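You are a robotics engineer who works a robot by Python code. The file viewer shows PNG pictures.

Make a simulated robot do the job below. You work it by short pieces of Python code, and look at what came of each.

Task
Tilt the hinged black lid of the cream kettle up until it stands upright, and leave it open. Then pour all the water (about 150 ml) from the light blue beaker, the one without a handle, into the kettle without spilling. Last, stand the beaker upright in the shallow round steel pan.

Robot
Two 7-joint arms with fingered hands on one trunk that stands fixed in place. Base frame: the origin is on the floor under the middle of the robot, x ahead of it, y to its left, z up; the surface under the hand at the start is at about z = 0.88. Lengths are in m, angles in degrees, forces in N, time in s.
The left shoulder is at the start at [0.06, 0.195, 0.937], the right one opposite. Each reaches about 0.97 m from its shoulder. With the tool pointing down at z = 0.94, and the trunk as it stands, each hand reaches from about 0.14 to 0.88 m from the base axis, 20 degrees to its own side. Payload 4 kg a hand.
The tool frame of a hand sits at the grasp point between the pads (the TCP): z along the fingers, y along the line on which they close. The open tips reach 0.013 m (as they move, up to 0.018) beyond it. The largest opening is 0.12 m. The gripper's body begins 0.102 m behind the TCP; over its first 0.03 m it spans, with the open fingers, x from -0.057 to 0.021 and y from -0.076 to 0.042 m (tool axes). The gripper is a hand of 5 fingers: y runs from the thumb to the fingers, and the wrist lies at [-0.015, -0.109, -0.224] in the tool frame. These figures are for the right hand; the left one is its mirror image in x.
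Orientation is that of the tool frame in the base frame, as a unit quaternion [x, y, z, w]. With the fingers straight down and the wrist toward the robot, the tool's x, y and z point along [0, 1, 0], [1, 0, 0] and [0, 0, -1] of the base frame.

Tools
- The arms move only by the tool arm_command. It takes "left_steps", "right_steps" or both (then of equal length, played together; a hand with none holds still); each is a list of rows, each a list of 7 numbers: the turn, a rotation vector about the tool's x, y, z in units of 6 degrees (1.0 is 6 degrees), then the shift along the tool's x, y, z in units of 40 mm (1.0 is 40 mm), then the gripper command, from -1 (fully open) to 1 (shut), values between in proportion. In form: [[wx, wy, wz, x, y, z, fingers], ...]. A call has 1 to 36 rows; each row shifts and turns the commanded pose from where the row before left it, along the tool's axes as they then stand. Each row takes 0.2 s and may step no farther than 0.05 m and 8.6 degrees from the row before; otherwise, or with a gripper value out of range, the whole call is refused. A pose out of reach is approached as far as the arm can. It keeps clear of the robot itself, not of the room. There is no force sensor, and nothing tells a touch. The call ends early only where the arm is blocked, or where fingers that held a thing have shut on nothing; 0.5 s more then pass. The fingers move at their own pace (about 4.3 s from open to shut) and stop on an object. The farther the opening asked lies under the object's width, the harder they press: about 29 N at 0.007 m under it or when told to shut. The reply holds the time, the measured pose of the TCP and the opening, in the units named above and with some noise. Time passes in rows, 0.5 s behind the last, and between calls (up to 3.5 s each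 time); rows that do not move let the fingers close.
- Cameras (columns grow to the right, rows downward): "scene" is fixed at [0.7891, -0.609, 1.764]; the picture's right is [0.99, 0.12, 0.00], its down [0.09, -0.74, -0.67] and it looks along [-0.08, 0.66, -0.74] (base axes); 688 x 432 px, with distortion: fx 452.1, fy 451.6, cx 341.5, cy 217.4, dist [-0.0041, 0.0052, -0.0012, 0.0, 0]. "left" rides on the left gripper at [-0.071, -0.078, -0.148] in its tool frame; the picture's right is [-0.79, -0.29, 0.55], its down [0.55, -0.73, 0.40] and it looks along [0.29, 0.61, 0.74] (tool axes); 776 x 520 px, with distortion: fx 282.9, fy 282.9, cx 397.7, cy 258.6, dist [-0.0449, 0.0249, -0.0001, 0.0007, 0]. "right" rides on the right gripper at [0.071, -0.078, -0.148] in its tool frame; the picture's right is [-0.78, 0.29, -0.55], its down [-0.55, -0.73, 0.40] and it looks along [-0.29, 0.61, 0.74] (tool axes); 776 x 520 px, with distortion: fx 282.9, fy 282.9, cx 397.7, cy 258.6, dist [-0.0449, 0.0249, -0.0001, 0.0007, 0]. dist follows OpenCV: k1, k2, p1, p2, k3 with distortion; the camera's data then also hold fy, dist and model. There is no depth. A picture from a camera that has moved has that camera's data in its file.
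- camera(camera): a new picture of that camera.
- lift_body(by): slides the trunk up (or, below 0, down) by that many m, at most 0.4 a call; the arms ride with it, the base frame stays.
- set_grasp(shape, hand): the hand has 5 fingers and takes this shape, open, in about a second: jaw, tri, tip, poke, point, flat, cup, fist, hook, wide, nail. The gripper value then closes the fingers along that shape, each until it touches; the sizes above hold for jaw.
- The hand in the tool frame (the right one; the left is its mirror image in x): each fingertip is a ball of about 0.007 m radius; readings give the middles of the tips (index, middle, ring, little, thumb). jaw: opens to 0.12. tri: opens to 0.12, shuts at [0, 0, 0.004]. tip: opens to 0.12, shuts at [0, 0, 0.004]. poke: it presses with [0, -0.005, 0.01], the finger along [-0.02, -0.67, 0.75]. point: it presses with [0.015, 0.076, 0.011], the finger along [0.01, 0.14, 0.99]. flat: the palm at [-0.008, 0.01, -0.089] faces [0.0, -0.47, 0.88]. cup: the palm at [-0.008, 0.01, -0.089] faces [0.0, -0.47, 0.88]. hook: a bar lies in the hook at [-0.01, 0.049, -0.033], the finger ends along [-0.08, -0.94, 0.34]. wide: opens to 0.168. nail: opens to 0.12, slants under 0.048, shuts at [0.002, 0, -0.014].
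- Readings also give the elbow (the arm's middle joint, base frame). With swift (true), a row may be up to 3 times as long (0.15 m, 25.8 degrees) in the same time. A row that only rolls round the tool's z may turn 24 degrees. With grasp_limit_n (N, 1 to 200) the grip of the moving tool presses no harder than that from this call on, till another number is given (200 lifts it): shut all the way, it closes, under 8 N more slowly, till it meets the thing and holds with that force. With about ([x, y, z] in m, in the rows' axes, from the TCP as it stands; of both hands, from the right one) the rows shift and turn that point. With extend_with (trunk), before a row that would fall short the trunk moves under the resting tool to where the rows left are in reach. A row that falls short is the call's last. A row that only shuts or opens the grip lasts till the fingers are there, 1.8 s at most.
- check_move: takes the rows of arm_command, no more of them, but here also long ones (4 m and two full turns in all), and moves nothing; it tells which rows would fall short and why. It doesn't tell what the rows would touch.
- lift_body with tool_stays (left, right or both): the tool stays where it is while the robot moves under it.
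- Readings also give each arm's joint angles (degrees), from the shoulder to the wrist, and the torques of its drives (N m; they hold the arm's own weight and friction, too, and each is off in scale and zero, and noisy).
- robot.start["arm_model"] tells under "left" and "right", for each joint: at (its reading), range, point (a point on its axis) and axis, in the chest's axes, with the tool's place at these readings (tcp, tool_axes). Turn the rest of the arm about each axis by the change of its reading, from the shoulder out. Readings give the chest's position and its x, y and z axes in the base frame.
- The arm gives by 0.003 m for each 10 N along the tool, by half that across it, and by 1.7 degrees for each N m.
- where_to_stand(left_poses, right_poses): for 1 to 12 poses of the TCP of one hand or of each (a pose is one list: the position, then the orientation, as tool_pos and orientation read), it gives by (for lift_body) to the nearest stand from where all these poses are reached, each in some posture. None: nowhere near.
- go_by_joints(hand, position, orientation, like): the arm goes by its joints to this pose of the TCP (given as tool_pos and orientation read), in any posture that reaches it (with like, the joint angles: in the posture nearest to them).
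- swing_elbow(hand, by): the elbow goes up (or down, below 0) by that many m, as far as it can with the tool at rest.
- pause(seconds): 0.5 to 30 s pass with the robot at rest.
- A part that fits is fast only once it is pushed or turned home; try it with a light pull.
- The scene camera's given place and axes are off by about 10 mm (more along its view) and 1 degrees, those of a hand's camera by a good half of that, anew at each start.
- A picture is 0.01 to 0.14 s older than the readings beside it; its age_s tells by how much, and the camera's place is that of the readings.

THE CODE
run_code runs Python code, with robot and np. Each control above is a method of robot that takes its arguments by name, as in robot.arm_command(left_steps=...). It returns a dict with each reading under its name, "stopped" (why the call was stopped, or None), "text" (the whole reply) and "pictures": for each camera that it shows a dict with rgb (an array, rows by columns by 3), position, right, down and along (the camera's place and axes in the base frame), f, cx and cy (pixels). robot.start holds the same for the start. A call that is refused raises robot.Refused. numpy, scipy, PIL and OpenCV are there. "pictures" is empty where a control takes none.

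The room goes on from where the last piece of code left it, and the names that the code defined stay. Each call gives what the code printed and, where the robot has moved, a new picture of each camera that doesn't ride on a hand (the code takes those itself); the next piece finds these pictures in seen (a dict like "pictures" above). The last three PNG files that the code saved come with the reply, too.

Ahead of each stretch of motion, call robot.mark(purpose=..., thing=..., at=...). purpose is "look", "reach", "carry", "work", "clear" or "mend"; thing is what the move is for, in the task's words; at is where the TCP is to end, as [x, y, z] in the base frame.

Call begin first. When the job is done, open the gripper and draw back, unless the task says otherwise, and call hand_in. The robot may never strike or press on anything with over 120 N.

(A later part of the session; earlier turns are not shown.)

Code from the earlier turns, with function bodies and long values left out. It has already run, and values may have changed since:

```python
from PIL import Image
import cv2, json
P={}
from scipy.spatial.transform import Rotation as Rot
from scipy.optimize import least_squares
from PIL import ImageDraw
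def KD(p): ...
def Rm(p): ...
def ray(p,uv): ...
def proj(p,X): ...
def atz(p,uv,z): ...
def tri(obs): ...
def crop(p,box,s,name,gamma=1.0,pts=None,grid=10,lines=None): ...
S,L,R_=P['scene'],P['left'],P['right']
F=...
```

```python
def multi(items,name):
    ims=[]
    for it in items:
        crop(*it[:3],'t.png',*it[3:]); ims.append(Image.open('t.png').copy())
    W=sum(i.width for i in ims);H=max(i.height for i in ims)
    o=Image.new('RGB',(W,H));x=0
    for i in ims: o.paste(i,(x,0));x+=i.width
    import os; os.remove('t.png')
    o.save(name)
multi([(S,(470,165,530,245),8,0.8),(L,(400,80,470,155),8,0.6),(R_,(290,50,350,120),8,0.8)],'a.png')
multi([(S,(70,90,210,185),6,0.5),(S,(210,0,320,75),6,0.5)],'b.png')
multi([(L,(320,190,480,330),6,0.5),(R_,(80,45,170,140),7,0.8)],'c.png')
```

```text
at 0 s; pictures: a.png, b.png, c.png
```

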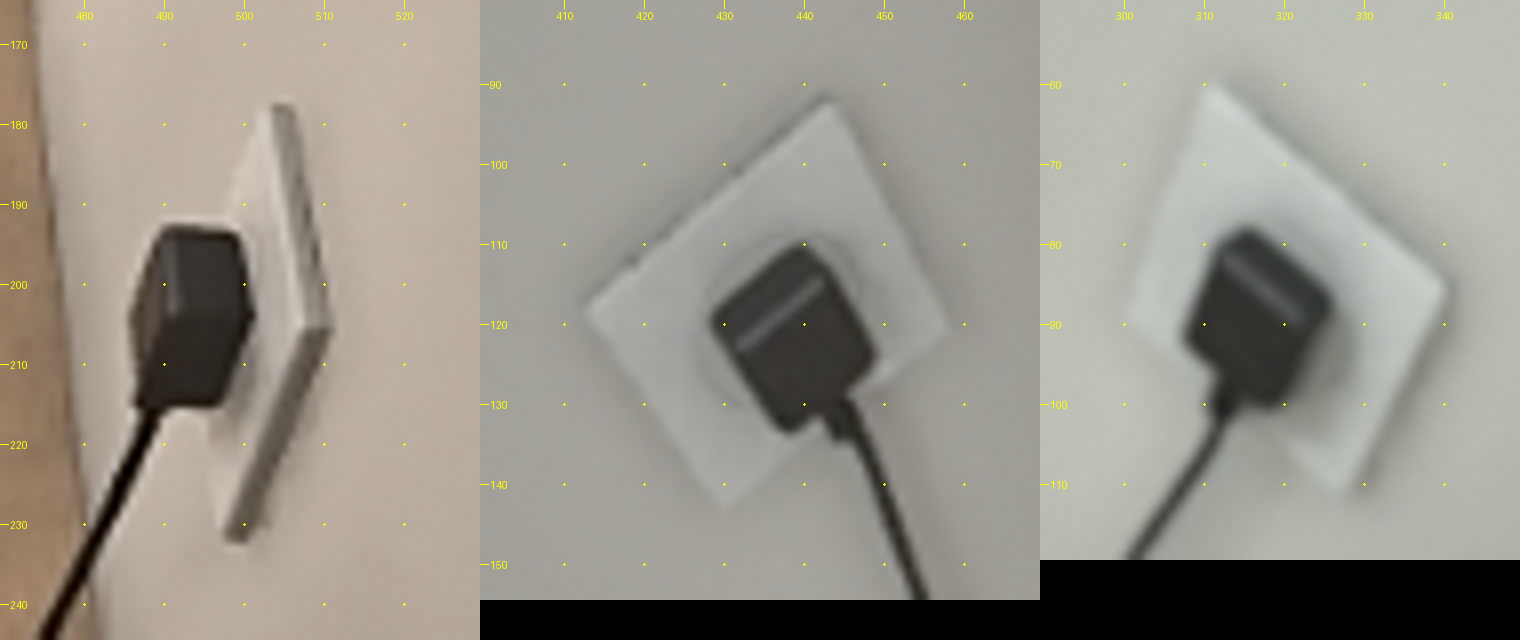

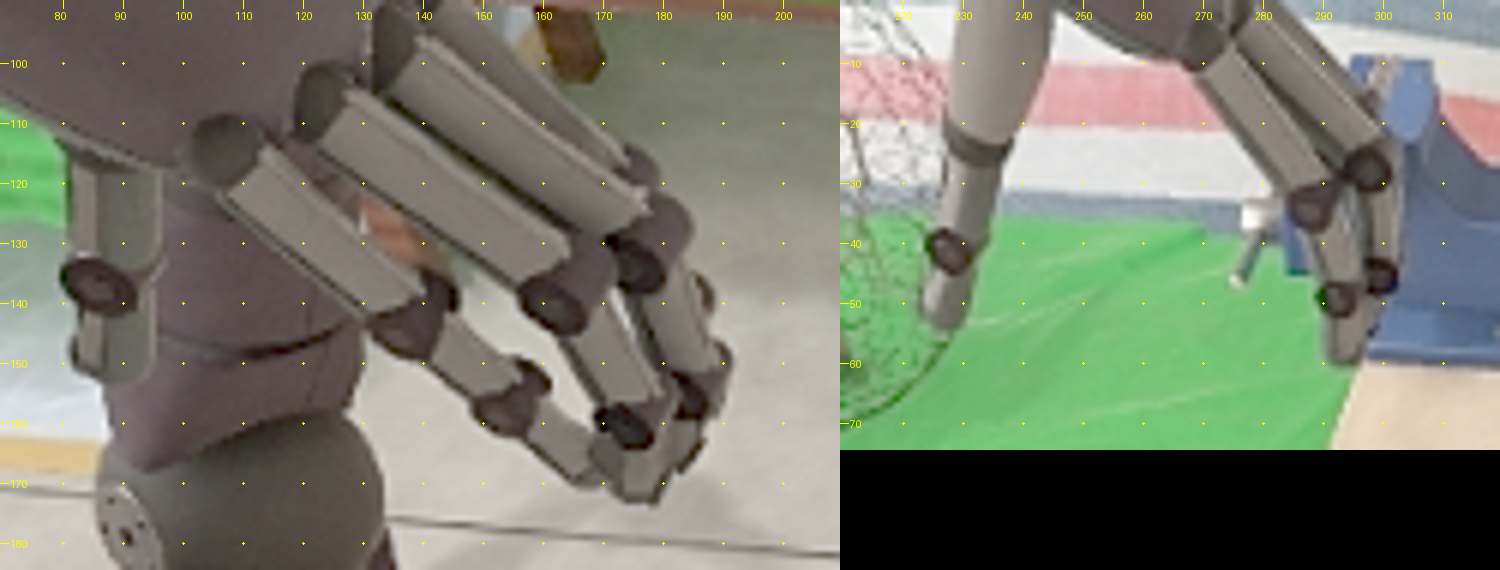

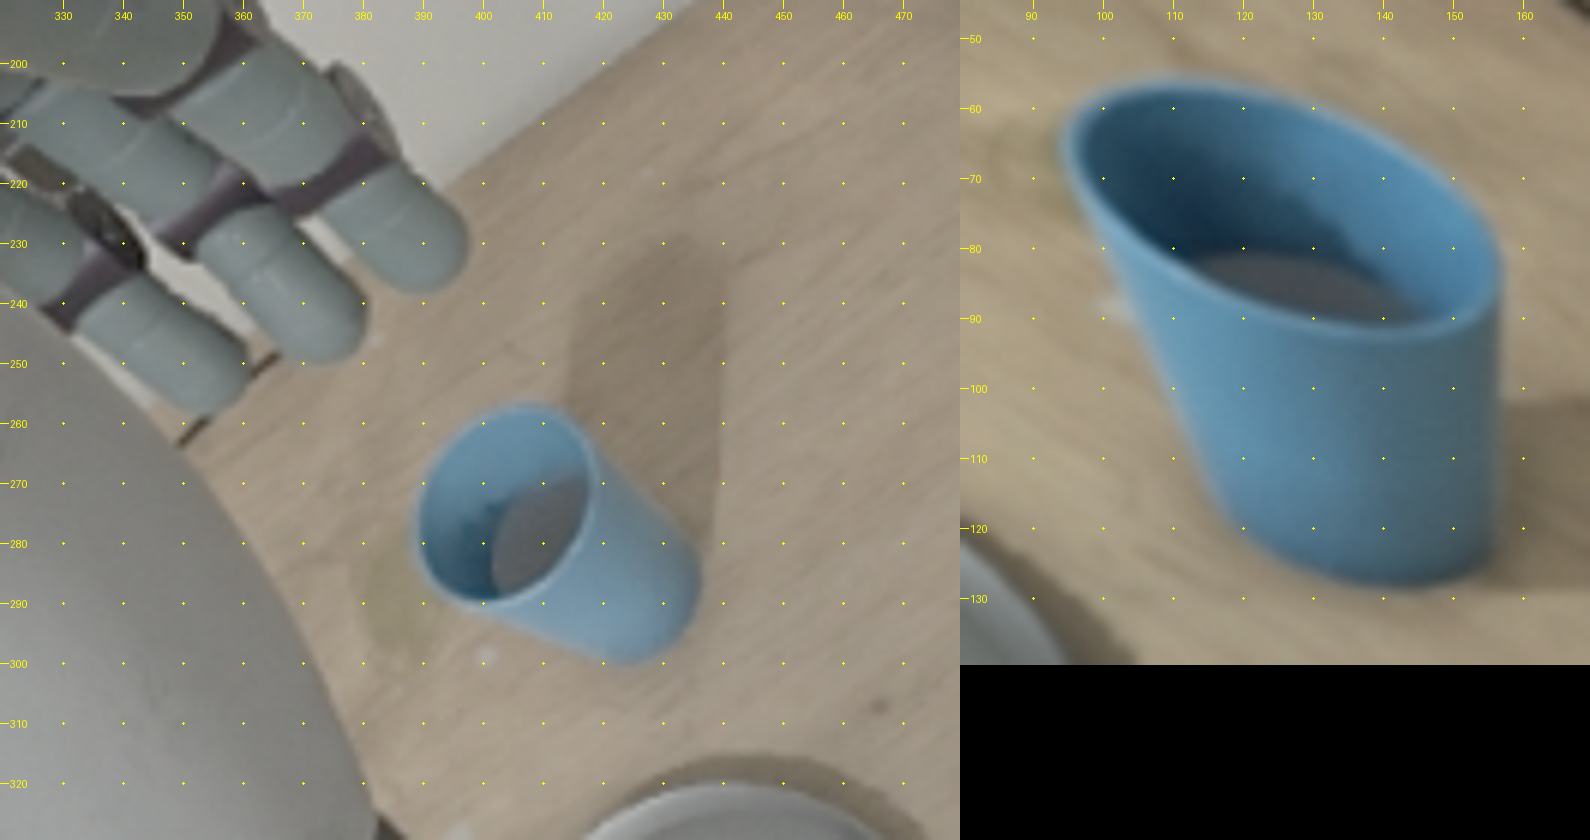

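```python
st=robot.start
def tips_w(r,h):
    return np.array(r[h+'_tool_pos'])+Rot.from_quat(r[h+'_orientation']).apply(np.array(r[h+'_fingertips']))
print(proj(S,tips_w(st,'right')),proj(S,tips_w(st,'left')))
print(proj(L,tips_w(st,'left')),proj(R_,tips_w(st,'right')))
V={'S':('scene',S),'L':('left',L),'R':('right',R_)}
OB={k:dict(zip('SLR',v)) for k,v in F.items()}
OB.update({
'd1':dict(S=(275.6,229),L=(589.4,336),R=(147.3,263.2)),
'd2':dict(S=(270.4,248.8),L=(627.8,317.8),R=(181.4,282.3)),
'd3':dict(S=(260.3,248.2),L=(639.8,331.6),R=(171.2,293.6)),
'd4':dict(S=(265.8,228.4),L=(600.2,349.8),R=(135.3,274.3)),
'logo':dict(S=(339.2,244.4),L=(546.6,253),R=(224.8,214.4)),
'dark':dict(S=(346.2,192.2),L=(466,307.1),R=(130.3,161.5)),
'wspot':dict(S=(366.5,150.8),L=(396,328.5),R=(39.5,83.3)),
'sock1':dict(S=(503.3,177.5),L=(412.7,119.3),R=(310.3,61.5)),
'sock2':dict(S=(507.6,205.3),L=(443.3,93),R=(339.7,86.8)),
'sock3':dict(S=(497.5,232.3),L=(458.3,120.8),R=(327.5,111.7)),
'espot':dict(L=(669,390.5),R=(121,329.2)),
'spot2':dict(S=(369.3,403.5),L=(698.5,109.3),R=(372.8,273)),
'tape':dict(S=(347.5,288),L=(608,180.3),R=(300.3,233.8)),
'spot3':dict(S=(249.5,390.3),R=(286,368)),
'cloth1':dict(S=(280.8,136.2),L=(420,462)),
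})
def corr(p,c):
    q=dict(p); Rw=Rm(p).T@Rot.from_rotvec(c[:3]).as_matrix()
    q['right'],q['down'],q['along']=Rw.T; q['position']=np.array(p['position'])+Rm(p).T@c[3:]; return q
KN=[] # (view, world point, uv, sigma)
def BA(verbose=True,table=('dark','wspot','espot','spot2','spot3')):
    names=list(OB); cams=['scene','left','right']
    X0=np.concatenate([tri([(V[v][1],uv) for v,uv in OB[n].items()])[0] for n in names])
    def res(x):
        C={c:x[6*i:6*i+6] for i,c in enumerate(cams)}; X=x[19:].reshape(-1,3)
        Q={v:corr(p,C[c]) for v,(c,p) in V.items()}; r=[]
        for n,Xi in zip(names,X):
            for v,uv in OB[n].items(): r+=list((proj(Q[v],Xi)[0]-uv)/0.6)
            if n in table: r.append((Xi[2]-x[18])/0.0005)
        for v,Xi,uv,sg in KN: r+=list((proj(Q[v],Xi)[0]-uv)/sg)
        for c in cams:
            k=1 if c=='scene' else .6
            r+=list(C[c][:3]/np.radians(.7*k))+list(C[c][3:]/(np.array([.007,.007,.012])*k))
        r.append((x[18]-.88)/.005)
        return np.array(r)
    s=least_squares(res,np.r_[np.zeros(18),.88,X0],loss='soft_l1',x_scale=.01)
    C={c:s.x[6*i:6*i+6] for i,c in enumerate(cams)}; X=dict(zip(names,s.x[19:].reshape(-1,3)))
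    Q={v:corr(p,C[c]) for v,(c,p) in V.items()}
    if verbose:
        print('table',s.x[18])
        for c in cams: print(c,np.degrees(C[c][:3]),C[c][3:])
        for n in names: print(n,X[n],{v:list(np.round(proj(Q[v],X[n])[0]-uv,1).tolist()) for v,uv in OB[n].items()})
        for v,Xi,uv,sg in KN: print(v,np.round(proj(Q[v],Xi)[0]-uv,1))
    return C,X,Q
C,X,Q=BA()
print(proj(Q['S'],tips_w(st,'right')),proj(Q['S'],tips_w(st,'left')))
print(proj(Q['L'],tips_w(st,'left')),proj(Q['R'],tips_w(st,'right')))
```

```text
[[183.7855 163.6398]
 [179.5367 171.354 ]
 [174.506  177.8883]
 [166.8602 175.2851]
 [ 86.7908 156.6344]] [[293.9186  65.2165]
 [294.8327  60.7034]
 [296.9714  53.8621]
 [298.0695  42.0169]
 [227.2322  58.4995]]
[[384.5511 243.9663]
 [368.4803 257.0893]
 [347.612  265.0767]
 [318.6154 265.6507]
 [445.3482 440.4256]] [[410.1185 247.2323]
 [426.3697 258.1388]
 [446.3814 267.0117]
 [476.5923 267.5301]
 [351.1643 443.1648]]
table 0.8834381109225166
scene [-0.9453 -0.0634  0.9362] [ 0.0028  0.001  -0.0019]
left [-0.493   0.0411  0.2854] [-0.0024  0.0031  0.0016]
right [-0.2448  0.4158 -0.5362] [0.0014 0.0027 0.0101]
knob [ 0.8812 -0.1906  1.122 ] {'S': [-0.5, 0.2], 'L': [-0.9, -0.2], 'R': [0.2, 0.3]}
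lidc_near [ 0.8415 -0.1614  1.0991] {'S': [0.3, -0.2], 'L': [0.1, -0.2], 'R': [-0.8, 0.5]}
lidc_far [ 0.9216 -0.1633  1.0997] {'S': [-0.2, 0.4], 'L': [-0.1, -0.2], 'R': [-0.4, -0.3]}
spout [ 0.8824 -0.1243  1.095 ] {'S': [0.2, -0.2], 'L': [0.4, 0.4], 'R': [0.4, -0.3]}
sw1 [ 0.7671 -0.2552  0.9228] {'S': [0.1, -0.0], 'L': [0.1, -0.1], 'R': [-0.3, 0.0]}
sw2 [ 0.7794 -0.2762  0.9235] {'S': [0.2, -0.2], 'L': [-0.0, -0.0], 'R': [0.0, 0.4]}
d1 [0.5427 0.0783 0.9052] {'S': [-0.1, 0.1], 'L': [-0.1, -0.3], 'R': [-0.2, 0.1]}
d2 [0.5419 0.0173 0.9046] {'S': [-0.4, -0.0], 'L': [-0.2, -0.0], 'R': [0.1, 0.1]}
d3 [0.518  0.0174 0.9031] {'S': [0.0, 0.1], 'L': [0.1, 0.1], 'R': [-0.0, -0.3]}
d4 [0.5183 0.078  0.9047] {'S': [0.0, 0.1], 'L': [0.1, -0.1], 'R': [-0.2, -0.0]}
logo [0.7045 0.048  0.904 ] {'S': [-0.0, -0.2], 'L': [-0.1, 0.2], 'R': [0.3, 0.1]}
dark [0.7022 0.2419 0.8835] {'S': [0.3, 0.3], 'L': [-0.2, 0.2], 'R': [-0.0, 0.2]}
wspot [0.7438 0.42   0.8834] {'S': [0.0, -0.2], 'L': [0.2, 0.9], 'R': [0.3, -0.2]}
sock1 [1.0472 0.1062 1.1008] {'S': [-0.0, 0.3], 'L': [0.2, -0.0], 'R': [-0.1, -0.4]}
sock2 [1.045  0.0246 1.1026] {'S': [-0.1, 0.4], 'L': [0.1, -0.0], 'R': [-0.0, -0.5]}
sock3 [1.0457 0.0237 1.022 ] {'S': [0.2, -0.5], 'L': [0.1, -0.1], 'R': [-0.1, 0.7]}
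espot [0.4404 0.0379 0.8834] {'L': [-0.0, -0.1], 'R': [-0.0, 0.1]}
spot2 [ 0.8035 -0.3112  0.8836] {'S': [0.6, 0.1], 'L': [0.0, 0.2], 'R': [-0.3, 0.8]}
tape [ 0.7402 -0.1004  0.9499] {'S': [0.3, -0.2], 'L': [0.3, 0.4], 'R': [0.4, -0.1]}
spot3 [ 0.5389 -0.3124  0.8832] {'S': [-15.3, -0.6], 'R': [44.7, -0.7]}
cloth1 [0.4756 0.4626 0.8821] {'S': [-0.3, 0.2], 'L': [-0.2, -0.1]}
[[181.4979 158.0979]
 [177.4003 165.8722]
 [172.4881 172.4706]
 [164.7368 169.9678]
 [ 84.5609 152.6909]] [[290.2382  57.5037]
 [291.0898  52.9359]
 [293.1223  45.994 ]
 [294.0039  34.0071]
 [223.2363  51.8497]]
[[387.2472 237.425 ]
 [371.0704 250.8059]
 [350.0628 258.9985]
 [320.9332 259.5862]
 [451.2248 432.6584]] [[406.9891 241.9163]
 [423.9096 253.584 ]
 [444.7336 263.1004]
 [476.3295 263.814 ]
 [340.8264 449.7089]]
at 0 s; pictures: none, as the robot has not moved
```

```python
OB.pop('spot3')
tl,tr=tips_w(st,'left'),tips_w(st,'right')
KN[:]=[('S',tl[4],(227,51),2),('S',tl[0],(293.3,56.5),2),('S',tr[4],(88,149),3),('S',tr[2],(175.5,169),3),
 ('L',tl[0],(388.5,229.5),5),('L',tl[1],(372,241.5),5),('R',tr[0],(407.5,239),5),('R',tr[1],(425.5,251.5),5)]
C,X,Q=BA()
def circ(c,r,n=180):
    t=np.linspace(0,2*np.pi,n); return np.c_[c[0]+r*np.cos(t),c[1]+r*np.sin(t),np.full(n,c[2])]
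def fitcirc(obs,x0,z=None):
    def res(x):
        r=[]
        for v,pts in obs.items():
            for uv in pts:
                p=atz(Q[v],uv,x[2]); r.append(np.hypot(*(p[:2]-x[:2]))-x[3])
        if z is not None: r.append((x[2]-z)*100)
        return np.array(r)*1000
    s=least_squares(res,x0); return s.x,np.round(s.fun,1)
rimobs={'S':[(370.6,151),(400.5,151),(385,140.6),(386,160.3)],'L':[(388.5,277),(407,256.3),(419.3,270),(401,290.5)],'R':[(93.7,65),(112,55.7),(157.3,83),(140,93.3),(120,89),(140,64.2)]}
print('rim',*fitcirc(rimobs,[.8,.3,1,.04]))
botobs={'S':[(383,185.3),(372.5,178),(394.5,179),(376,183),(390,183.7)],'L':[(436.3,286),(424,300.2),(432.5,296)],'R':[(143,128.7),(156,123),(125,124.3),(133,127.3)]}
print('bot',*fitcirc(botobs,[.8,.3,.885,.03],0.885))
panobs={'S':[(288.3,163),(353.8,160),(322,140.3),(320,184.3)],'L':[(442,319.7),(482.3,365),(420,326)],'R':[(99,152),(20,189.3),(80,177)]}
print('pan',*fitcirc(panobs,[.63,.3,.9,.09]))
lidobs={'S':[(390.5,297),(460.3,304),(400,321),(450,324),(440,329.7),(410,327.7),(393,286),(457,289.5)],'L':[(580,25),(600,9.5),(640,40),(655,26),(662.7,8),(620,52)],'R':[(400,173.3),(410,184),(414.2,196),(401,210.3),(390,208),(380,200.7)]}
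print('lid',*fitcirc(lidobs,[.88,-.21,1.1,.06]))
print('hinge far end',tri([(Q['S'],(434,333.7)),(Q['R'],(415.5,200.3))]))
for z in (1.095,1.1,1.105): print(atz(Q['S'],(416.5,332.3),z),atz(Q['S'],(434,333.7),z))
```

```text
table 0.8825922589971398
scene [-0.7174 -0.1098  0.4945] [ 0.0009  0.0052 -0.0032]
left [-0.3955 -0.0661  0.0491] [-0.002   0.0091 -0.0008]
right [-0.1197  0.3985 -0.6275] [0.0002 0.0058 0.0068]
knob [ 0.8801 -0.1899  1.1208] {'S': [-0.4, 0.1], 'L': [-0.7, -0.1], 'R': [0.3, 0.4]}
lidc_near [ 0.8402 -0.1606  1.0975] {'S': [0.5, -0.3], 'L': [0.1, -0.2], 'R': [-0.8, 0.6]}
lidc_far [ 0.9205 -0.1621  1.0986] {'S': [-0.1, 0.3], 'L': [-0.0, -0.2], 'R': [-0.5, -0.3]}
spout [ 0.881  -0.123   1.0937] {'S': [0.3, -0.3], 'L': [0.5, 0.5], 'R': [0.3, -0.2]}
sw1 [ 0.7662 -0.2552  0.9204] {'S': [-0.1, 0.1], 'L': [-0.1, -0.1], 'R': [-0.2, -0.1]}
sw2 [ 0.7786 -0.2762  0.9212] {'S': [-0.1, -0.0], 'L': [-0.2, -0.0], 'R': [0.2, 0.2]}
d1 [0.5392 0.0798 0.9018] {'S': [-0.1, -0.0], 'L': [-0.1, -0.2], 'R': [-0.1, 0.2]}
d2 [0.5387 0.0185 0.901 ] {'S': [-0.4, -0.1], 'L': [-0.3, 0.0], 'R': [0.3, 0.2]}
d3 [0.5146 0.0185 0.8993] {'S': [-0.0, 0.0], 'L': [0.0, 0.2], 'R': [0.1, -0.1]}
d4 [0.5146 0.0795 0.9012] {'S': [0.1, -0.0], 'L': [0.0, -0.1], 'R': [-0.1, 0.1]}
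logo [0.7019 0.0497 0.9015] {'S': [-0.0, -0.2], 'L': [-0.1, 0.2], 'R': [0.3, 0.2]}
dark [0.6983 0.2439 0.8826] {'S': [0.2, 0.2], 'L': [-0.1, 0.1], 'R': [-0.1, 0.2]}
wspot [0.7394 0.4225 0.8826] {'S': [0.1, 0.0], 'L': [0.1, 0.8], 'R': [0.2, -0.2]}
sock1 [1.0449 0.1092 1.1007] {'S': [-0.0, 0.4], 'L': [0.3, -0.1], 'R': [-0.2, -0.6]}
sock2 [1.0432 0.0273 1.1023] {'S': [-0.0, 0.4], 'L': [0.2, -0.0], 'R': [-0.2, -0.7]}
sock3 [1.0441 0.0264 1.0216] {'S': [0.3, -0.4], 'L': [0.1, -0.1], 'R': [-0.2, 0.5]}
espot [0.4366 0.039  0.8825] {'L': [0.2, -0.1], 'R': [-0.1, -0.3]}
spot2 [ 0.8027 -0.3109  0.8826] {'S': [0.1, -0.1], 'L': [-0.0, -0.1], 'R': [-0.1, 0.4]}
tape [ 0.7384 -0.0994  0.9473] {'S': [0.2, -0.2], 'L': [0.2, 0.4], 'R': [0.4, -0.1]}
cloth1 [0.4706 0.4632 0.882 ] {'S': [-0.2, 0.1], 'L': [-0.1, -0.1]}
S [-0.8  0.1]
S [-0.3  0.7]
S [-0.4  0.7]
S [-0.4  0.9]
L [-1.1  0.9]
L [-0.6  2.2]
R [ 1.  -0.3]
R [-0.4 -1.2]
rim [0.7943 0.3112 0.9835 0.0399] [-0.8 -0.2 -0.  -0.3 -0.4  0.4 -0.3 -0.6  0.5  0.6 -0.2  0.5  0.9 -0.1]
bot [0.7946 0.3119 0.885  0.0318] [ 0.4 -1.6  0.1 -0.5 -0.6 -0.3  0.1  0.8  0.4  0.4  0.6  0.3 -0. ]
pan [0.6145 0.3488 0.8947 0.0943] [ 0.1 -0.8 -0.1 -0.2 -0.2 -1.3  0.9  0.4  1.   0.1]
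lid [ 0.8798 -0.2029  1.0962  0.0592] [-1.5 -0.1  0.9 -1.6 -1.   0.6 -0.7  1.9 -2.1  1.6 -0.  -0.  -0.9 -0.3
 -1.   1.3  1.1 -0.7  1.3  1.4]
hinge far end (array([ 0.8941, -0.2644,  1.0974]), [array([ 0.1, -0.1]), array([0. , 0.1])])
[ 0.8665 -0.264   1.095 ] [ 0.8944 -0.2634  1.095 ]
[ 0.8659 -0.2666  1.1   ] [ 0.8936 -0.266   1.1   ]
[ 0.8654 -0.2692  1.105 ] [ 0.8928 -0.2686  1.105 ]
at 0 s; pictures: none, as the robot has not moved
```

```python
AM=st['arm_model']
def fk(h,q,cz=0.937):
    m=AM[h]; Rr=np.eye(3); t=np.zeros(3); pts=[];axs=[]
    for i in range(7):
        p=np.array(m['point'][i]);a=np.array(m['axis'][i]);a=a/np.linalg.norm(a)
        pts.append(Rr@p+t);axs.append(Rr@a)
        Ri=Rot.from_rotvec(a*np.radians(q[i]-m['at'][i])).as_matrix()
        t=t+Rr@(p-Ri@p);Rr=Rr@Ri
    o=np.array([0.003,0,cz])
    return Rr@np.array(m['tcp'])+t+o,Rr@np.array(m['tool_axes']).T,np.array(pts)+o,np.array(axs)
def ik(h,q0,p,Rt,cz):
    rg=np.array(AM[h]['range']); q0=np.clip(q0,rg[:,0]+1.01,rg[:,1]-1.01)
    def res(q):
        a,b,_,_=fk(h,q,cz); return np.r_[(a-p)*1000,Rot.from_matrix(b@Rt.as_matrix().T).as_rotvec()*300,(q-q0)*.05]
    s=least_squares(res,q0,bounds=(rg[:,0]+1,rg[:,1]-1)); return s.x,np.linalg.norm(s.fun[:6])
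def frame(y,z):
    z=np.array(z,float);z/=np.linalg.norm(z);y=np.array(y,float);y-=z*(y@z);y/=np.linalg.norm(y)
    return Rot.from_matrix(np.c_[np.cross(y,z),y,z])
Rx=lambda a:Rot.from_euler('x',a,degrees=True);Ry=lambda a:Rot.from_euler('y',a,degrees=True);Rz=lambda a:Rot.from_euler('z',a,degrees=True)
def side(yaw,pitch): return Rz(yaw)*Ry(pitch)*frame([0,1,0],[1,0,0])
def lin(A,B,n,ease=False):
    out=[];rv=(A[1].inv()*B[1]).as_rotvec()
    for i in range(1,n+1):
        s=i/n
        if ease: s=s*s*(3-2*s)
        out.append((A[0]+(B[0]-A[0])*s,A[1]*Rot.from_rotvec(rv*s)))
    return out
def rows(A,path,g):
    out=[];g=np.broadcast_to(g,(len(path),))
    for B,gi in zip(path,g):
        out.append([float(v) for v in np.r_[np.degrees((A[1].inv()*B[1]).as_rotvec())/6,A[1].inv().apply(B[0]-A[0])/.04,gi]]);A=B
    return out
def pose(r,h): return (np.array(r[h+'_tool_pos']),Rot.from_quat(r[h+'_orientation']))
def about(A,c,Rr): return (c+Rr.apply(A[0]-c),Rr*A[1])
def track(h,q,path,cz,every=5):
    for i,(p,Rt) in enumerate(path):
        q,e=ik(h,q,p,Rt,cz)
        if (i+1)%every==0 or i==len(path)-1: print(i,np.round(q),round(e,1),'elbow',np.round(fk(h,q,cz)[2][3],2),'wrist',np.round(fk(h,q,cz)[2][5],2))
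    return q
hinge=np.array([.880,-.2645,1.097]);knob=np.array([.880,-.190,1.117])
for yaw,pitch in[(0,25),(-25,32),(-40,40)]:
    G=(knob,side(yaw,pitch));A=pose(st,'right');A=(A[0]+[0,0,.15],A[1])
    print(yaw,pitch)
    track('right',np.array(st['right_joint angles']),lin(A,G,15)+[about(G,hinge,Rx(a)) for a in np.linspace(0,100,16)[1:]],.937+.15)
```

```text
0 25
4 [-16.   3.  15.  83. -37.  55.  -2.] 0.0 elbow [ 0.11 -0.29  1.42] wrist [ 0.43 -0.2   1.57]
9 [  3.  14.  21.  91. -24.  18. -50.] 0.0 elbow [ 0.18 -0.3   1.4 ] wrist [ 0.54 -0.24  1.39]
14 [  31.   52.   61.   69.  -30.   24. -109.] 0.0 elbow [ 0.33 -0.38  1.24] wrist [ 0.68 -0.3   1.23]
19 [  42.   66.   85.   64.  -17.   27. -114.] 0.0 elbow [ 0.33 -0.42  1.16] wrist [ 0.68 -0.36  1.19]
24 [  47.   82.  104.   61.   -6.   27. -117.] 0.0 elbow [ 0.33 -0.43  1.06] wrist [ 0.68 -0.4   1.12]
29 [  46.  100.  122.   59.    5.   25. -120.] 0.0 elbow [ 0.33 -0.4   0.97] wrist [ 0.68 -0.38  1.04]
-25 32
4 [-17.   7.  17.  77. -43.  64.   6.] 0.0 elbow [ 0.13 -0.28  1.42] wrist [ 0.45 -0.18  1.58]
9 [ -9.  17.  11.  90. -56.  29.  -8.] 0.0 elbow [ 0.2  -0.28  1.4 ] wrist [ 0.55 -0.18  1.42]
14 [-10.  40.  -7.  81. -72.  -4. -17.] 0.0 elbow [ 0.31 -0.24  1.33] wrist [ 0.67 -0.21  1.25]
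19 [  4.  38.   1.  78. -83. -23.  17.] 0.0 elbow [ 0.31 -0.3   1.32] wrist [ 0.67 -0.3   1.25]
24 [ 15.  41.   8.  75. -72. -40.  31.] 0.0 elbow [ 0.31 -0.34  1.29] wrist [ 0.67 -0.38  1.21]
29 [ 24.  48.  15.  72. -59. -52.  44.] 0.0 elbow [ 0.33 -0.37  1.25] wrist [ 0.67 -0.42  1.12]
-40 40
4 [-18.  10.  17.  73. -44.  70.  10.] 0.0 elbow [ 0.15 -0.27  1.42] wrist [ 0.46 -0.17  1.59]
9 [-11.  22.  12.  83. -57.  41.   0.] 0.0 elbow [ 0.22 -0.26  1.4 ] wrist [ 0.57 -0.16  1.43]
14 [ -7.  43.   5.  73. -75.  18.  -6.] 0.0 elbow [ 0.33 -0.24  1.32] wrist [ 0.69 -0.17  1.27]
19 [ 18.  44.  42.  65. -48.  20. -25.] 0.0 elbow [ 0.32 -0.33  1.29] wrist [ 0.69 -0.28  1.3 ]
24 [ 36.  55.  72.  57. -32.  24. -35.] 0.0 elbow [ 0.32 -0.4   1.22] wrist [ 0.69 -0.39  1.25]
29 [ 45.  71.  93.  52. -20.  26. -38.] 0.0 elbow [ 0.32 -0.43  1.13] wrist [ 0.69 -0.45  1.16]
at 0 s; pictures: none, as the robot has not moved
```

```python
Rg=side(-30,35)
zt=Rg.apply([0,0,1])
pre=(knob-zt*0.06+[0,0,0.02],Rg)
robot.mark(purpose='reach',thing='hinged black lid of the cream kettle',at=[float(v) for v in knob])
r=robot.lift_body(by=0.15,tool_stays='both');print(r['text'])
r=robot.set_grasp(shape='tip',hand='right');print(r['right_fingertips'])
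A=pose(r,'right');G=(knob,Rg)
path=lin(A,pre,18,True)
print(robot.check_move(right_steps=rows(A,path+lin(pre,G,3)+[about(G,hinge,Rx(a)) for a in np.linspace(0,105,16)[1:]],0))['text'])
```

```text
t: 2.8
left_tool_pos: [0.532, 0.1883, 1.3126]
left_orientation: [0.707, 0.707, -0.001, 0.0]
left_width: 0.1197
left_shape: jaw
left_fingertips: [[-0.0057, 0.0677, 0.0051], [0.0111, 0.0663, 0.0049], [0.0284, 0.0677, -0.0004], [0.0426, 0.0685, -0.0179], [-0.0003, -0.0668, 0.003]]
left_joint angles: [-17.9, -0.8, 11.6, 91.1, -35.4, 66.9, 30.4]
left_joint torques: [-3.67, -6.57, 2.91, -5.76, -1.1, -0.97, 0.05]
left_elbow: [0.0878, 0.2993, 1.4259]
right_tool_pos: [0.4545, -0.1816, 1.3651]
right_orientation: [0.707, 0.708, 0.0, 0.0]
right_width: 0.1199
right_shape: jaw
right_fingertips: [[0.0056, 0.0669, 0.0055], [-0.0106, 0.0671, 0.0049], [-0.028, 0.068, 0.0005], [-0.0429, 0.069, -0.0178], [0.0001, -0.067, 0.0022]]
right_joint angles: [-21.1, -8.3, 16.0, 91.1, -34.3, 77.2, 32.4]
right_joint torques: [-3.25, -5.4, 2.87, -8.57, -1.34, -0.9, 0.02]
right_elbow: [0.0426, -0.3112, 1.4204]
trunk travel left (down, up): [-0.509, 0.081]
chest position: [0.0014, 0.0009, 1.0865]
chest axes: [[1.0, 0.0, -0.0009], [0.0, 1.0, 0.0], [0.0009, 0.0, 1.0]]
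[[-0.0002, 0.0661, 0.0044], [-0.0092, -0.0072, -0.0542], [-0.0237, -0.011, -0.0617], [-0.038, -0.0129, -0.0655], [-0.0003, -0.0666, 0.0002]]
every row is in reach
right fingertips at the last pose, as now bent (base frame): [[0.916, -0.315, 1.219], [0.841, -0.344, 1.167], [0.84, -0.359, 1.158], [0.845, -0.371, 1.151], [0.846, -0.287, 1.108]]
at 4 s; pictures: scene
```

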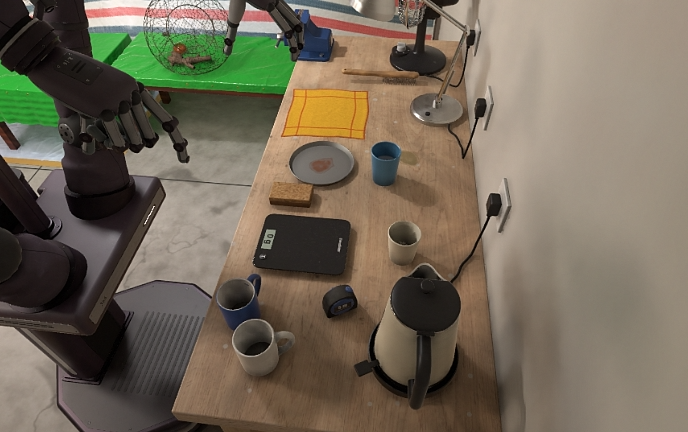

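```python
gw=lambda w:1-2*w/0.12
def show(r,h):
    print('t',r['t'],'stopped',r['stopped']);
    for k in ('tool_pos','orientation','width','fingertips','joint angles','joint torques','elbow'): print(h,k,r[h+'_'+k])
    print('chest',r['chest position'])
def snap(c):
    r=robot.camera(camera=c); return r['pictures'][c]
def save2(p,name,gamma=.7,s=2):
    im=Image.fromarray((255*(p['rgb']/255.)**gamma).astype(np.uint8)); im.resize((im.width*s,im.height*s),Image.LANCZOS).save(name)
r=robot.arm_command(right_steps=rows(A,path,np.linspace(-1,gw(.055),19)[1:]));show(r,'right')
R2=snap('right');S2=snap('scene');r2=r
save2(R2,'a.png');crop(S2,(330,180,480,350),6,'b.png',.6,pts=proj(Q['S'],tips_w(r,'right')))
```

```text
t 7.9 stopped None
right tool_pos [0.8371, -0.1651, 1.1711]
right orientation [0.231, 0.857, -0.122, 0.444]
right width 0.0547
right fingertips [[0.0003, 0.0339, 0.0052], [-0.008, -0.0065, -0.0561], [-0.0241, -0.0095, -0.0657], [-0.0369, -0.0111, -0.0733], [0.0005, -0.0352, 0.004]]
right joint angles [-9.5, 32.0, 3.0, 85.6, -76.7, 10.4, -9.4]
right joint torques [-8.41, -20.79, 3.94, -9.66, -0.79, -0.81, 0.03]
right elbow [0.2746, -0.2561, 1.3611]
chest [0.0021, 0.0011, 1.0853]
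at 8 s; pictures: scene, a.png, b.png
```

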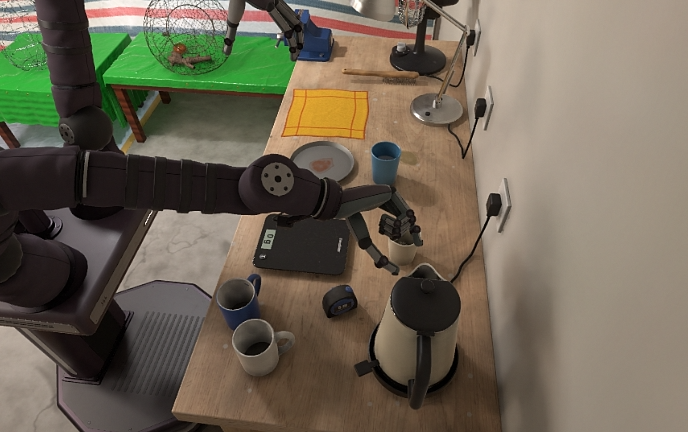

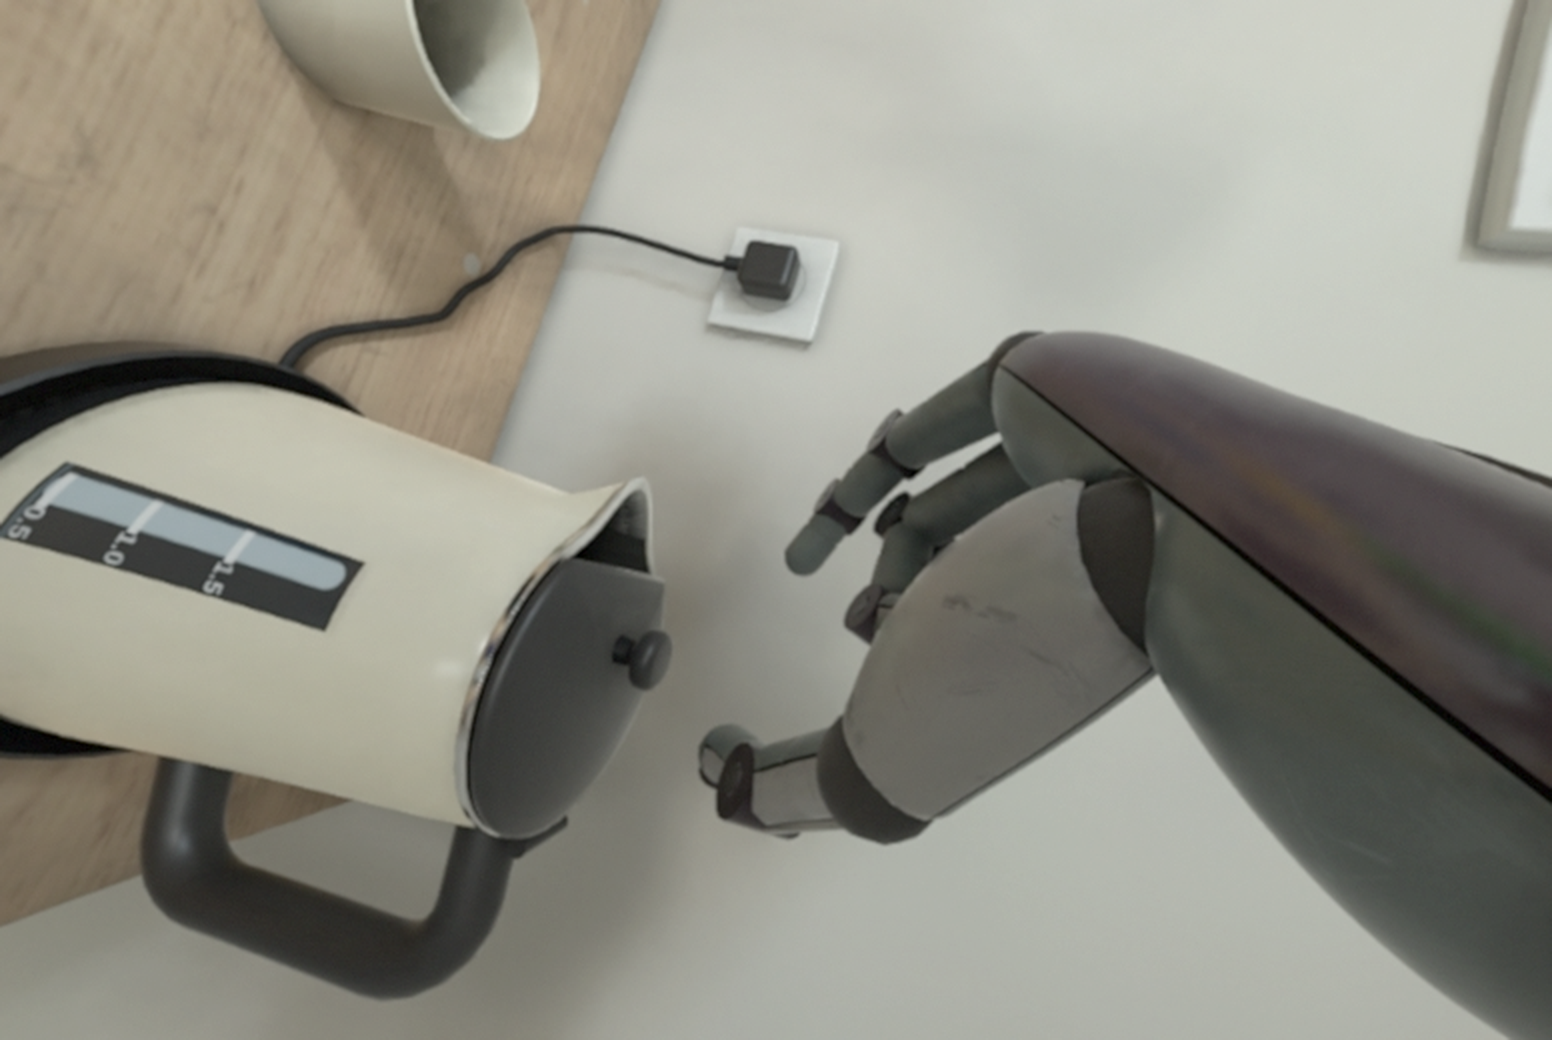

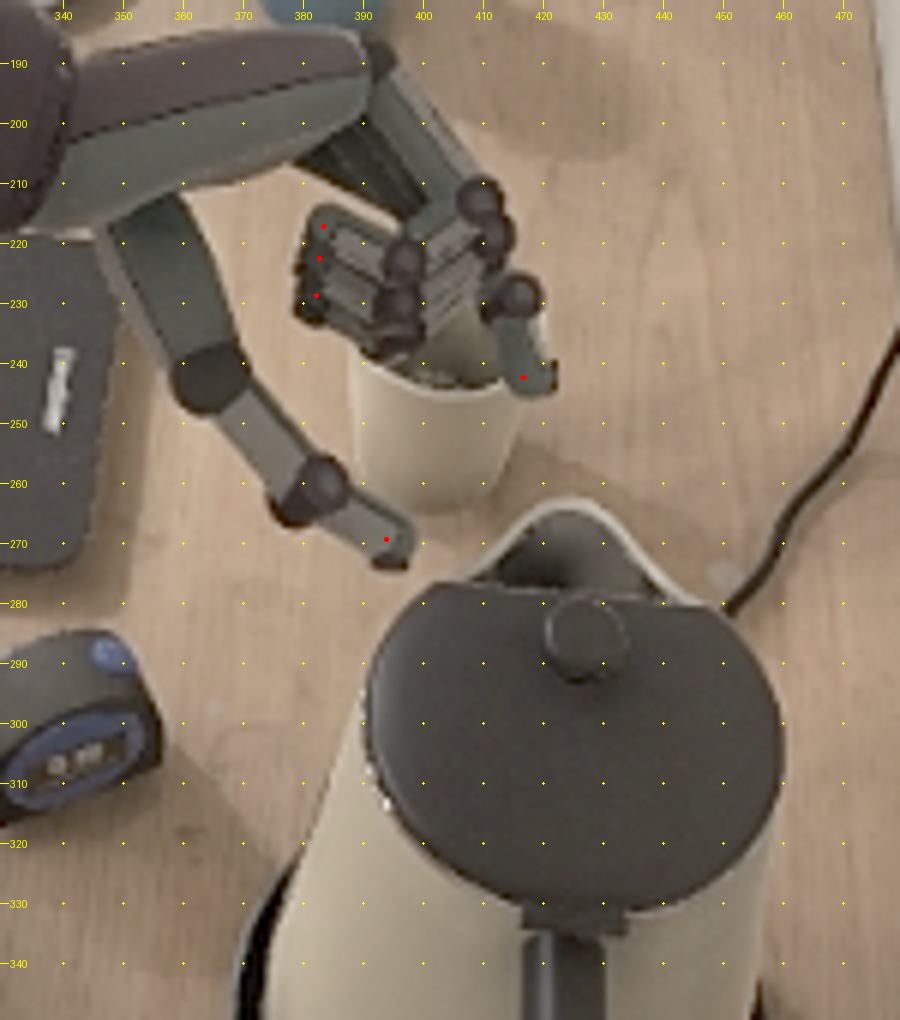

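```python
V['R2']=('right',R2);Q['R2']=corr(R2,C['right'])
print(proj(Q['R2'],tips_w(r2,'right')))
crop(R2,(225,230,425,440),6,'a.png',.55,pts=proj(Q['R2'],[X['knob'],X['lidc_near'],X['lidc_far'],X['spout'],hinge+[.014,0,0],hinge-[.014,0,0],*tips_w(r2,'right')[[0,4]]]))
multi([(R2,(295,300,350,355),14,.5),(R2,(345,105,430,180),9,.8)],'b.png')
crop(R2,(0,215,200,330),6,'c.png',.7)
```

```text
[[402.0893 274.5709]
 [468.1575 306.0075]
 [508.9637 324.2919]
 [542.9567 337.9132]
 [366.6991 372.1707]]
at 8 s; pictures: a.png, b.png, c.png
```

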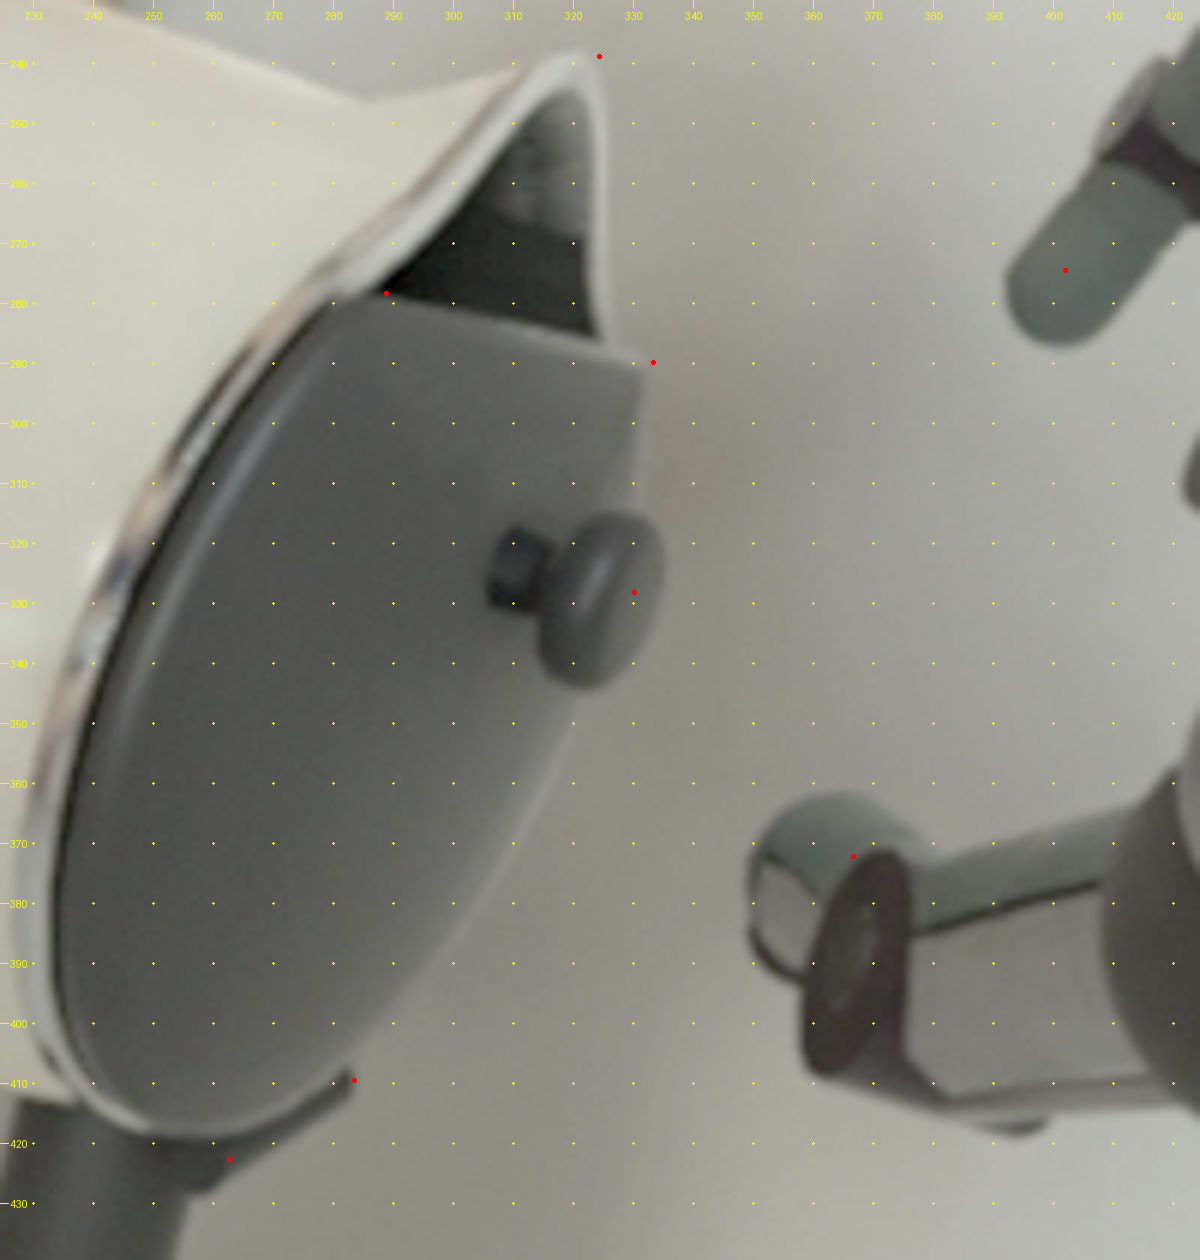

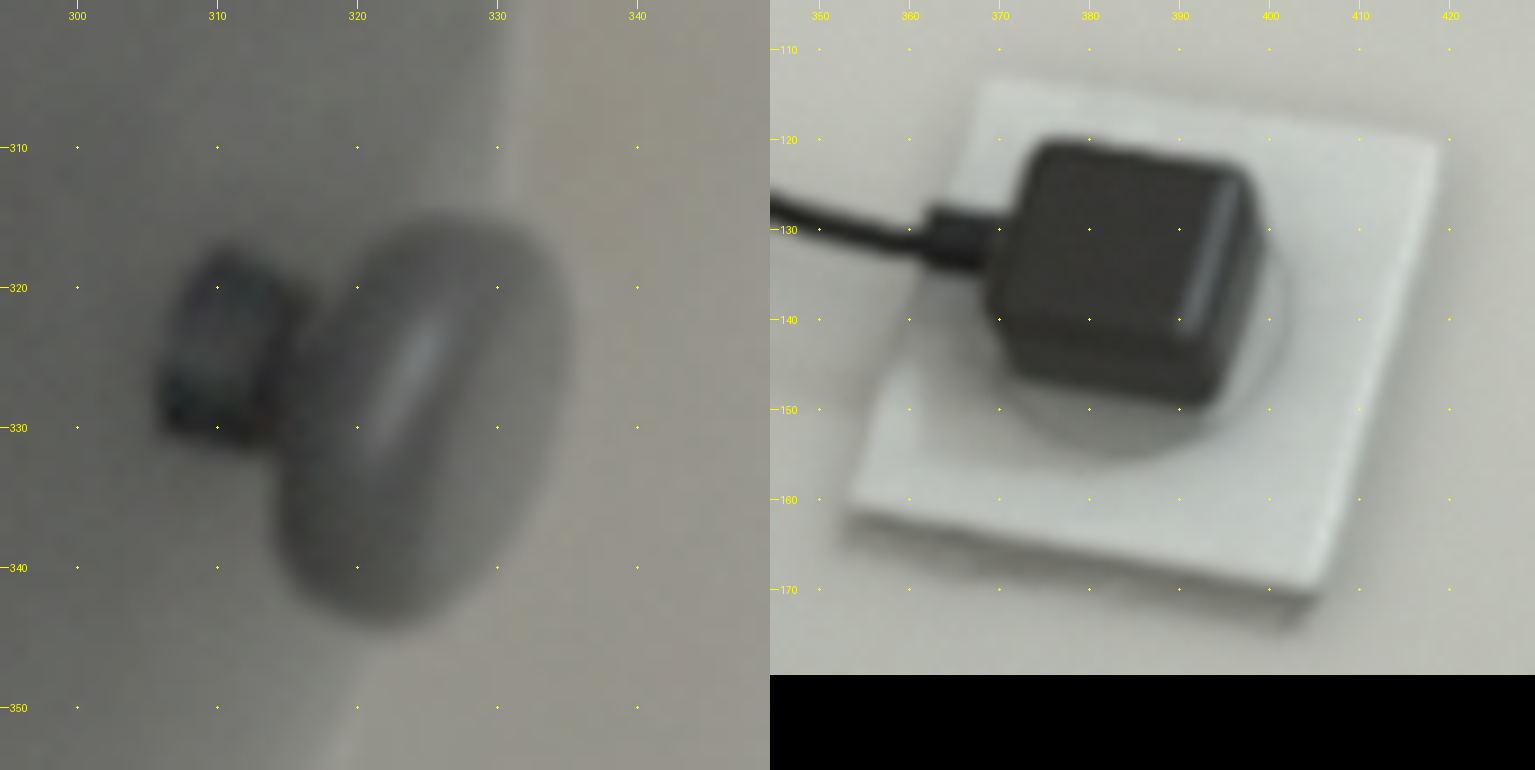

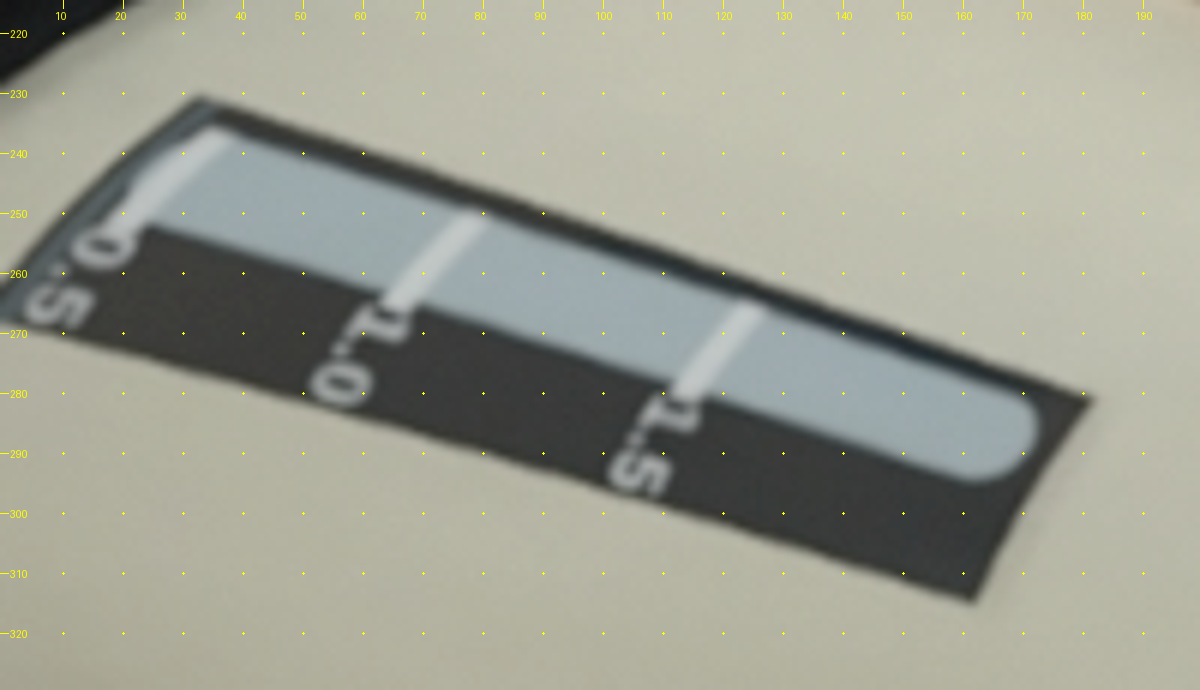

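```python
OB['knob']=dict(S=(427,285.9),L=(600.8,21.2),R2=(324.7,329.5))
OB['lidc_far']['R2']=(332,290);OB['spout']['R2']=(321.3,238)
OB['sock1']['R2']=(417.5,120);OB['sock2']['R2']=(404.5,169.7);OB['sock3']['R2']=(353,160.5)
OB['g1']=dict(L=(620.7,85.3),R=(363,210.6),R2=(182.3,280.7))
OB['g2']=dict(L=(638,76),R=(369.6,217.6),R2=(162,315))
OB['g3']=dict(L=(620,138.5),R=(339.8,234.5),R2=(32.5,230))
OB['h_far']=dict(S=(434,333.5),R=(415.5,200.3),R2=(281.3,410))
OB['h_near']=dict(S=(416.5,332.3),R2=(257.5,424.7))
OB['spot4']=dict(S=(450,275.2),R2=(235.5,132))
t2=tips_w(r2,'right')
KN+= [('S',t2[0],(417,241.8),1),('S',t2[4],(394.5,270),1),('R2',t2[0],(401.3,277.5),2),('R2',t2[4],(363.5,376),3)]
C,X,Q=BA(table=('dark','wspot','espot','spot2','spot4'))
k=X['knob']
for z in np.arange(1.096,1.128,.004): print(round(z,3),proj(Q['R2'],[k[0],k[1],z]))
print('head dia',30.5*((k-Q['R2']['position'])@Q['R2']['along'])/282.9)
lidobs['R2']=[(233.5,380),(240,330),(260,299),(257,419),(280,407),(300,384),(315,358)]
print('lid',*fitcirc(lidobs,[.88,-.21,1.1,.06]))
```

```text
table 0.882658901282014
scene [-0.6242 -0.2031  0.4859] [ 0.0017  0.0066 -0.0008]
left [-0.5218 -0.0826  0.053 ] [-0.0012  0.0089 -0.0001]
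right [-0.2213  0.1091 -0.7675] [0.002  0.0041 0.009 ]
knob [ 0.8795 -0.1901  1.118 ] {'S': [-0.2, 0.6], 'L': [-0.0, 0.2], 'R2': [0.3, -0.0]}
lidc_near [ 0.8396 -0.1597  1.0966] {'S': [0.5, -0.3], 'L': [0.1, -0.2], 'R': [-0.8, 0.7]}
lidc_far [ 0.9196 -0.161   1.098 ] {'S': [-0.1, 0.1], 'L': [-0.1, -0.4], 'R': [-0.3, -0.4], 'R2': [-0.2, -0.1]}
spout [ 0.8801 -0.1218  1.0921] {'S': [0.2, -0.3], 'L': [0.4, 0.9], 'R': [0.1, -0.0], 'R2': [0.1, 0.1]}
sw1 [ 0.7655 -0.254   0.9199] {'S': [-0.1, 0.1], 'L': [-0.1, -0.1], 'R': [-0.1, 0.0]}
sw2 [ 0.7779 -0.2749  0.9207] {'S': [-0.1, -0.1], 'L': [-0.2, -0.1], 'R': [0.2, 0.4]}
d1 [0.5386 0.08   0.9022] {'S': [-0.1, -0.0], 'L': [-0.1, -0.3], 'R': [-0.1, 0.2]}
d2 [0.5382 0.0188 0.9012] {'S': [-0.4, -0.1], 'L': [-0.3, -0.0], 'R': [0.2, 0.2]}
d3 [0.5141 0.0187 0.8996] {'S': [-0.0, 0.0], 'L': [0.0, 0.1], 'R': [0.1, -0.1]}
d4 [0.5141 0.0797 0.9016] {'S': [0.1, -0.0], 'L': [0.0, -0.1], 'R': [-0.1, 0.1]}
logo [0.7009 0.0502 0.9015] {'S': [-0.0, -0.2], 'L': [-0.1, 0.1], 'R': [0.3, 0.2]}
dark [0.697  0.2442 0.8827] {'S': [0.1, 0.2], 'L': [-0.2, 0.2], 'R': [0.0, 0.1]}
wspot [0.7376 0.4228 0.8827] {'S': [-0.0, 0.0], 'L': [0.0, 1.0], 'R': [0.3, -0.2]}
sock1 [1.0434 0.1102 1.0994] {'S': [-0.1, 0.4], 'L': [0.2, 0.1], 'R': [-0.3, -0.8], 'R2': [0.1, 0.2]}
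sock2 [1.0419 0.028  1.1013] {'S': [-0.0, 0.4], 'L': [0.2, -0.1], 'R': [0.1, -0.8], 'R2': [-0.1, -0.2]}
sock3 [1.0424 0.0276 1.0207] {'S': [0.1, -0.5], 'L': [0.0, 0.0], 'R': [-0.1, 0.4], 'R2': [-0.1, 0.1]}
espot [0.4362 0.0391 0.8826] {'L': [0.2, -0.1], 'R': [-0.1, -0.3]}
spot2 [ 0.8019 -0.3093  0.8826] {'S': [0.1, -0.3], 'L': [-0.0, -0.3], 'R': [-0.0, 0.4]}
tape [ 0.7377 -0.0986  0.9471] {'S': [0.3, -0.3], 'L': [0.2, 0.4], 'R': [0.4, -0.0]}
cloth1 [0.4695 0.4622 0.8831] {'S': [-0.2, 0.1], 'L': [-0.1, -0.1]}
g1 [ 0.8188 -0.1778  1.0419] {'L': [-0.0, 0.0], 'R': [-0.1, -0.2], 'R2': [-0.0, 0.0]}
g2 [ 0.8129 -0.1991  1.0429] {'L': [-0.1, -0.1], 'R': [0.3, 0.0], 'R2': [-0.1, -0.1]}
g3 [ 0.8069 -0.1727  0.935 ] {'L': [0.0, -0.0], 'R': [-0.3, -0.1], 'R2': [0.0, 0.1]}
h_far [ 0.8935 -0.2631  1.0964] {'S': [0.1, -0.1], 'R': [0.1, 0.2], 'R2': [-0.0, -0.0]}
h_near [ 0.8653 -0.2642  1.0953] {'S': [-0.2, 0.3], 'R2': [0.1, -0.1]}
spot4 [0.9663 0.0022 0.8827] {'S': [0.3, 0.1], 'R2': [-0.2, -0.1]}
S [-0.7 -0.2]
S [-0.1  0.4]
S [-1.   0.1]
S [-0.8  0.3]
L [-2.   0.5]
L [-1.6  1.8]
R [0.1 1.3]
R [-1.   0.5]
S [0.3 0.7]
S [-0.2 -0.6]
R2 [-0.4 -0.7]
R2 [0.5 0.3]
1.096 [[299.734  321.4339]]
1.1 [[304.2506 322.8802]]
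1.104 [[308.8031 324.3363]]
1.108 [[313.392  325.8021]]
1.112 [[318.0172 327.2775]]
1.116 [[322.6791 328.7627]]
1.12 [[327.3779 330.2575]]
1.124 [[332.1136 331.7618]]
head dia 0.02326015355703108
lid [ 0.8787 -0.2013  1.0953  0.0598] [-2.5 -0.5  0.5 -1.6 -0.9  0.4 -1.9  1.2 -2.8  1.1 -1.1 -0.9 -1.4 -1.6
 -1.7  0.6  0.5 -1.8 -0.1 -0.3  0.7  6.1  2.8  0.4  0.9  1.5  2.3]
at 8 s; pictures: none, as the robot has not moved
```

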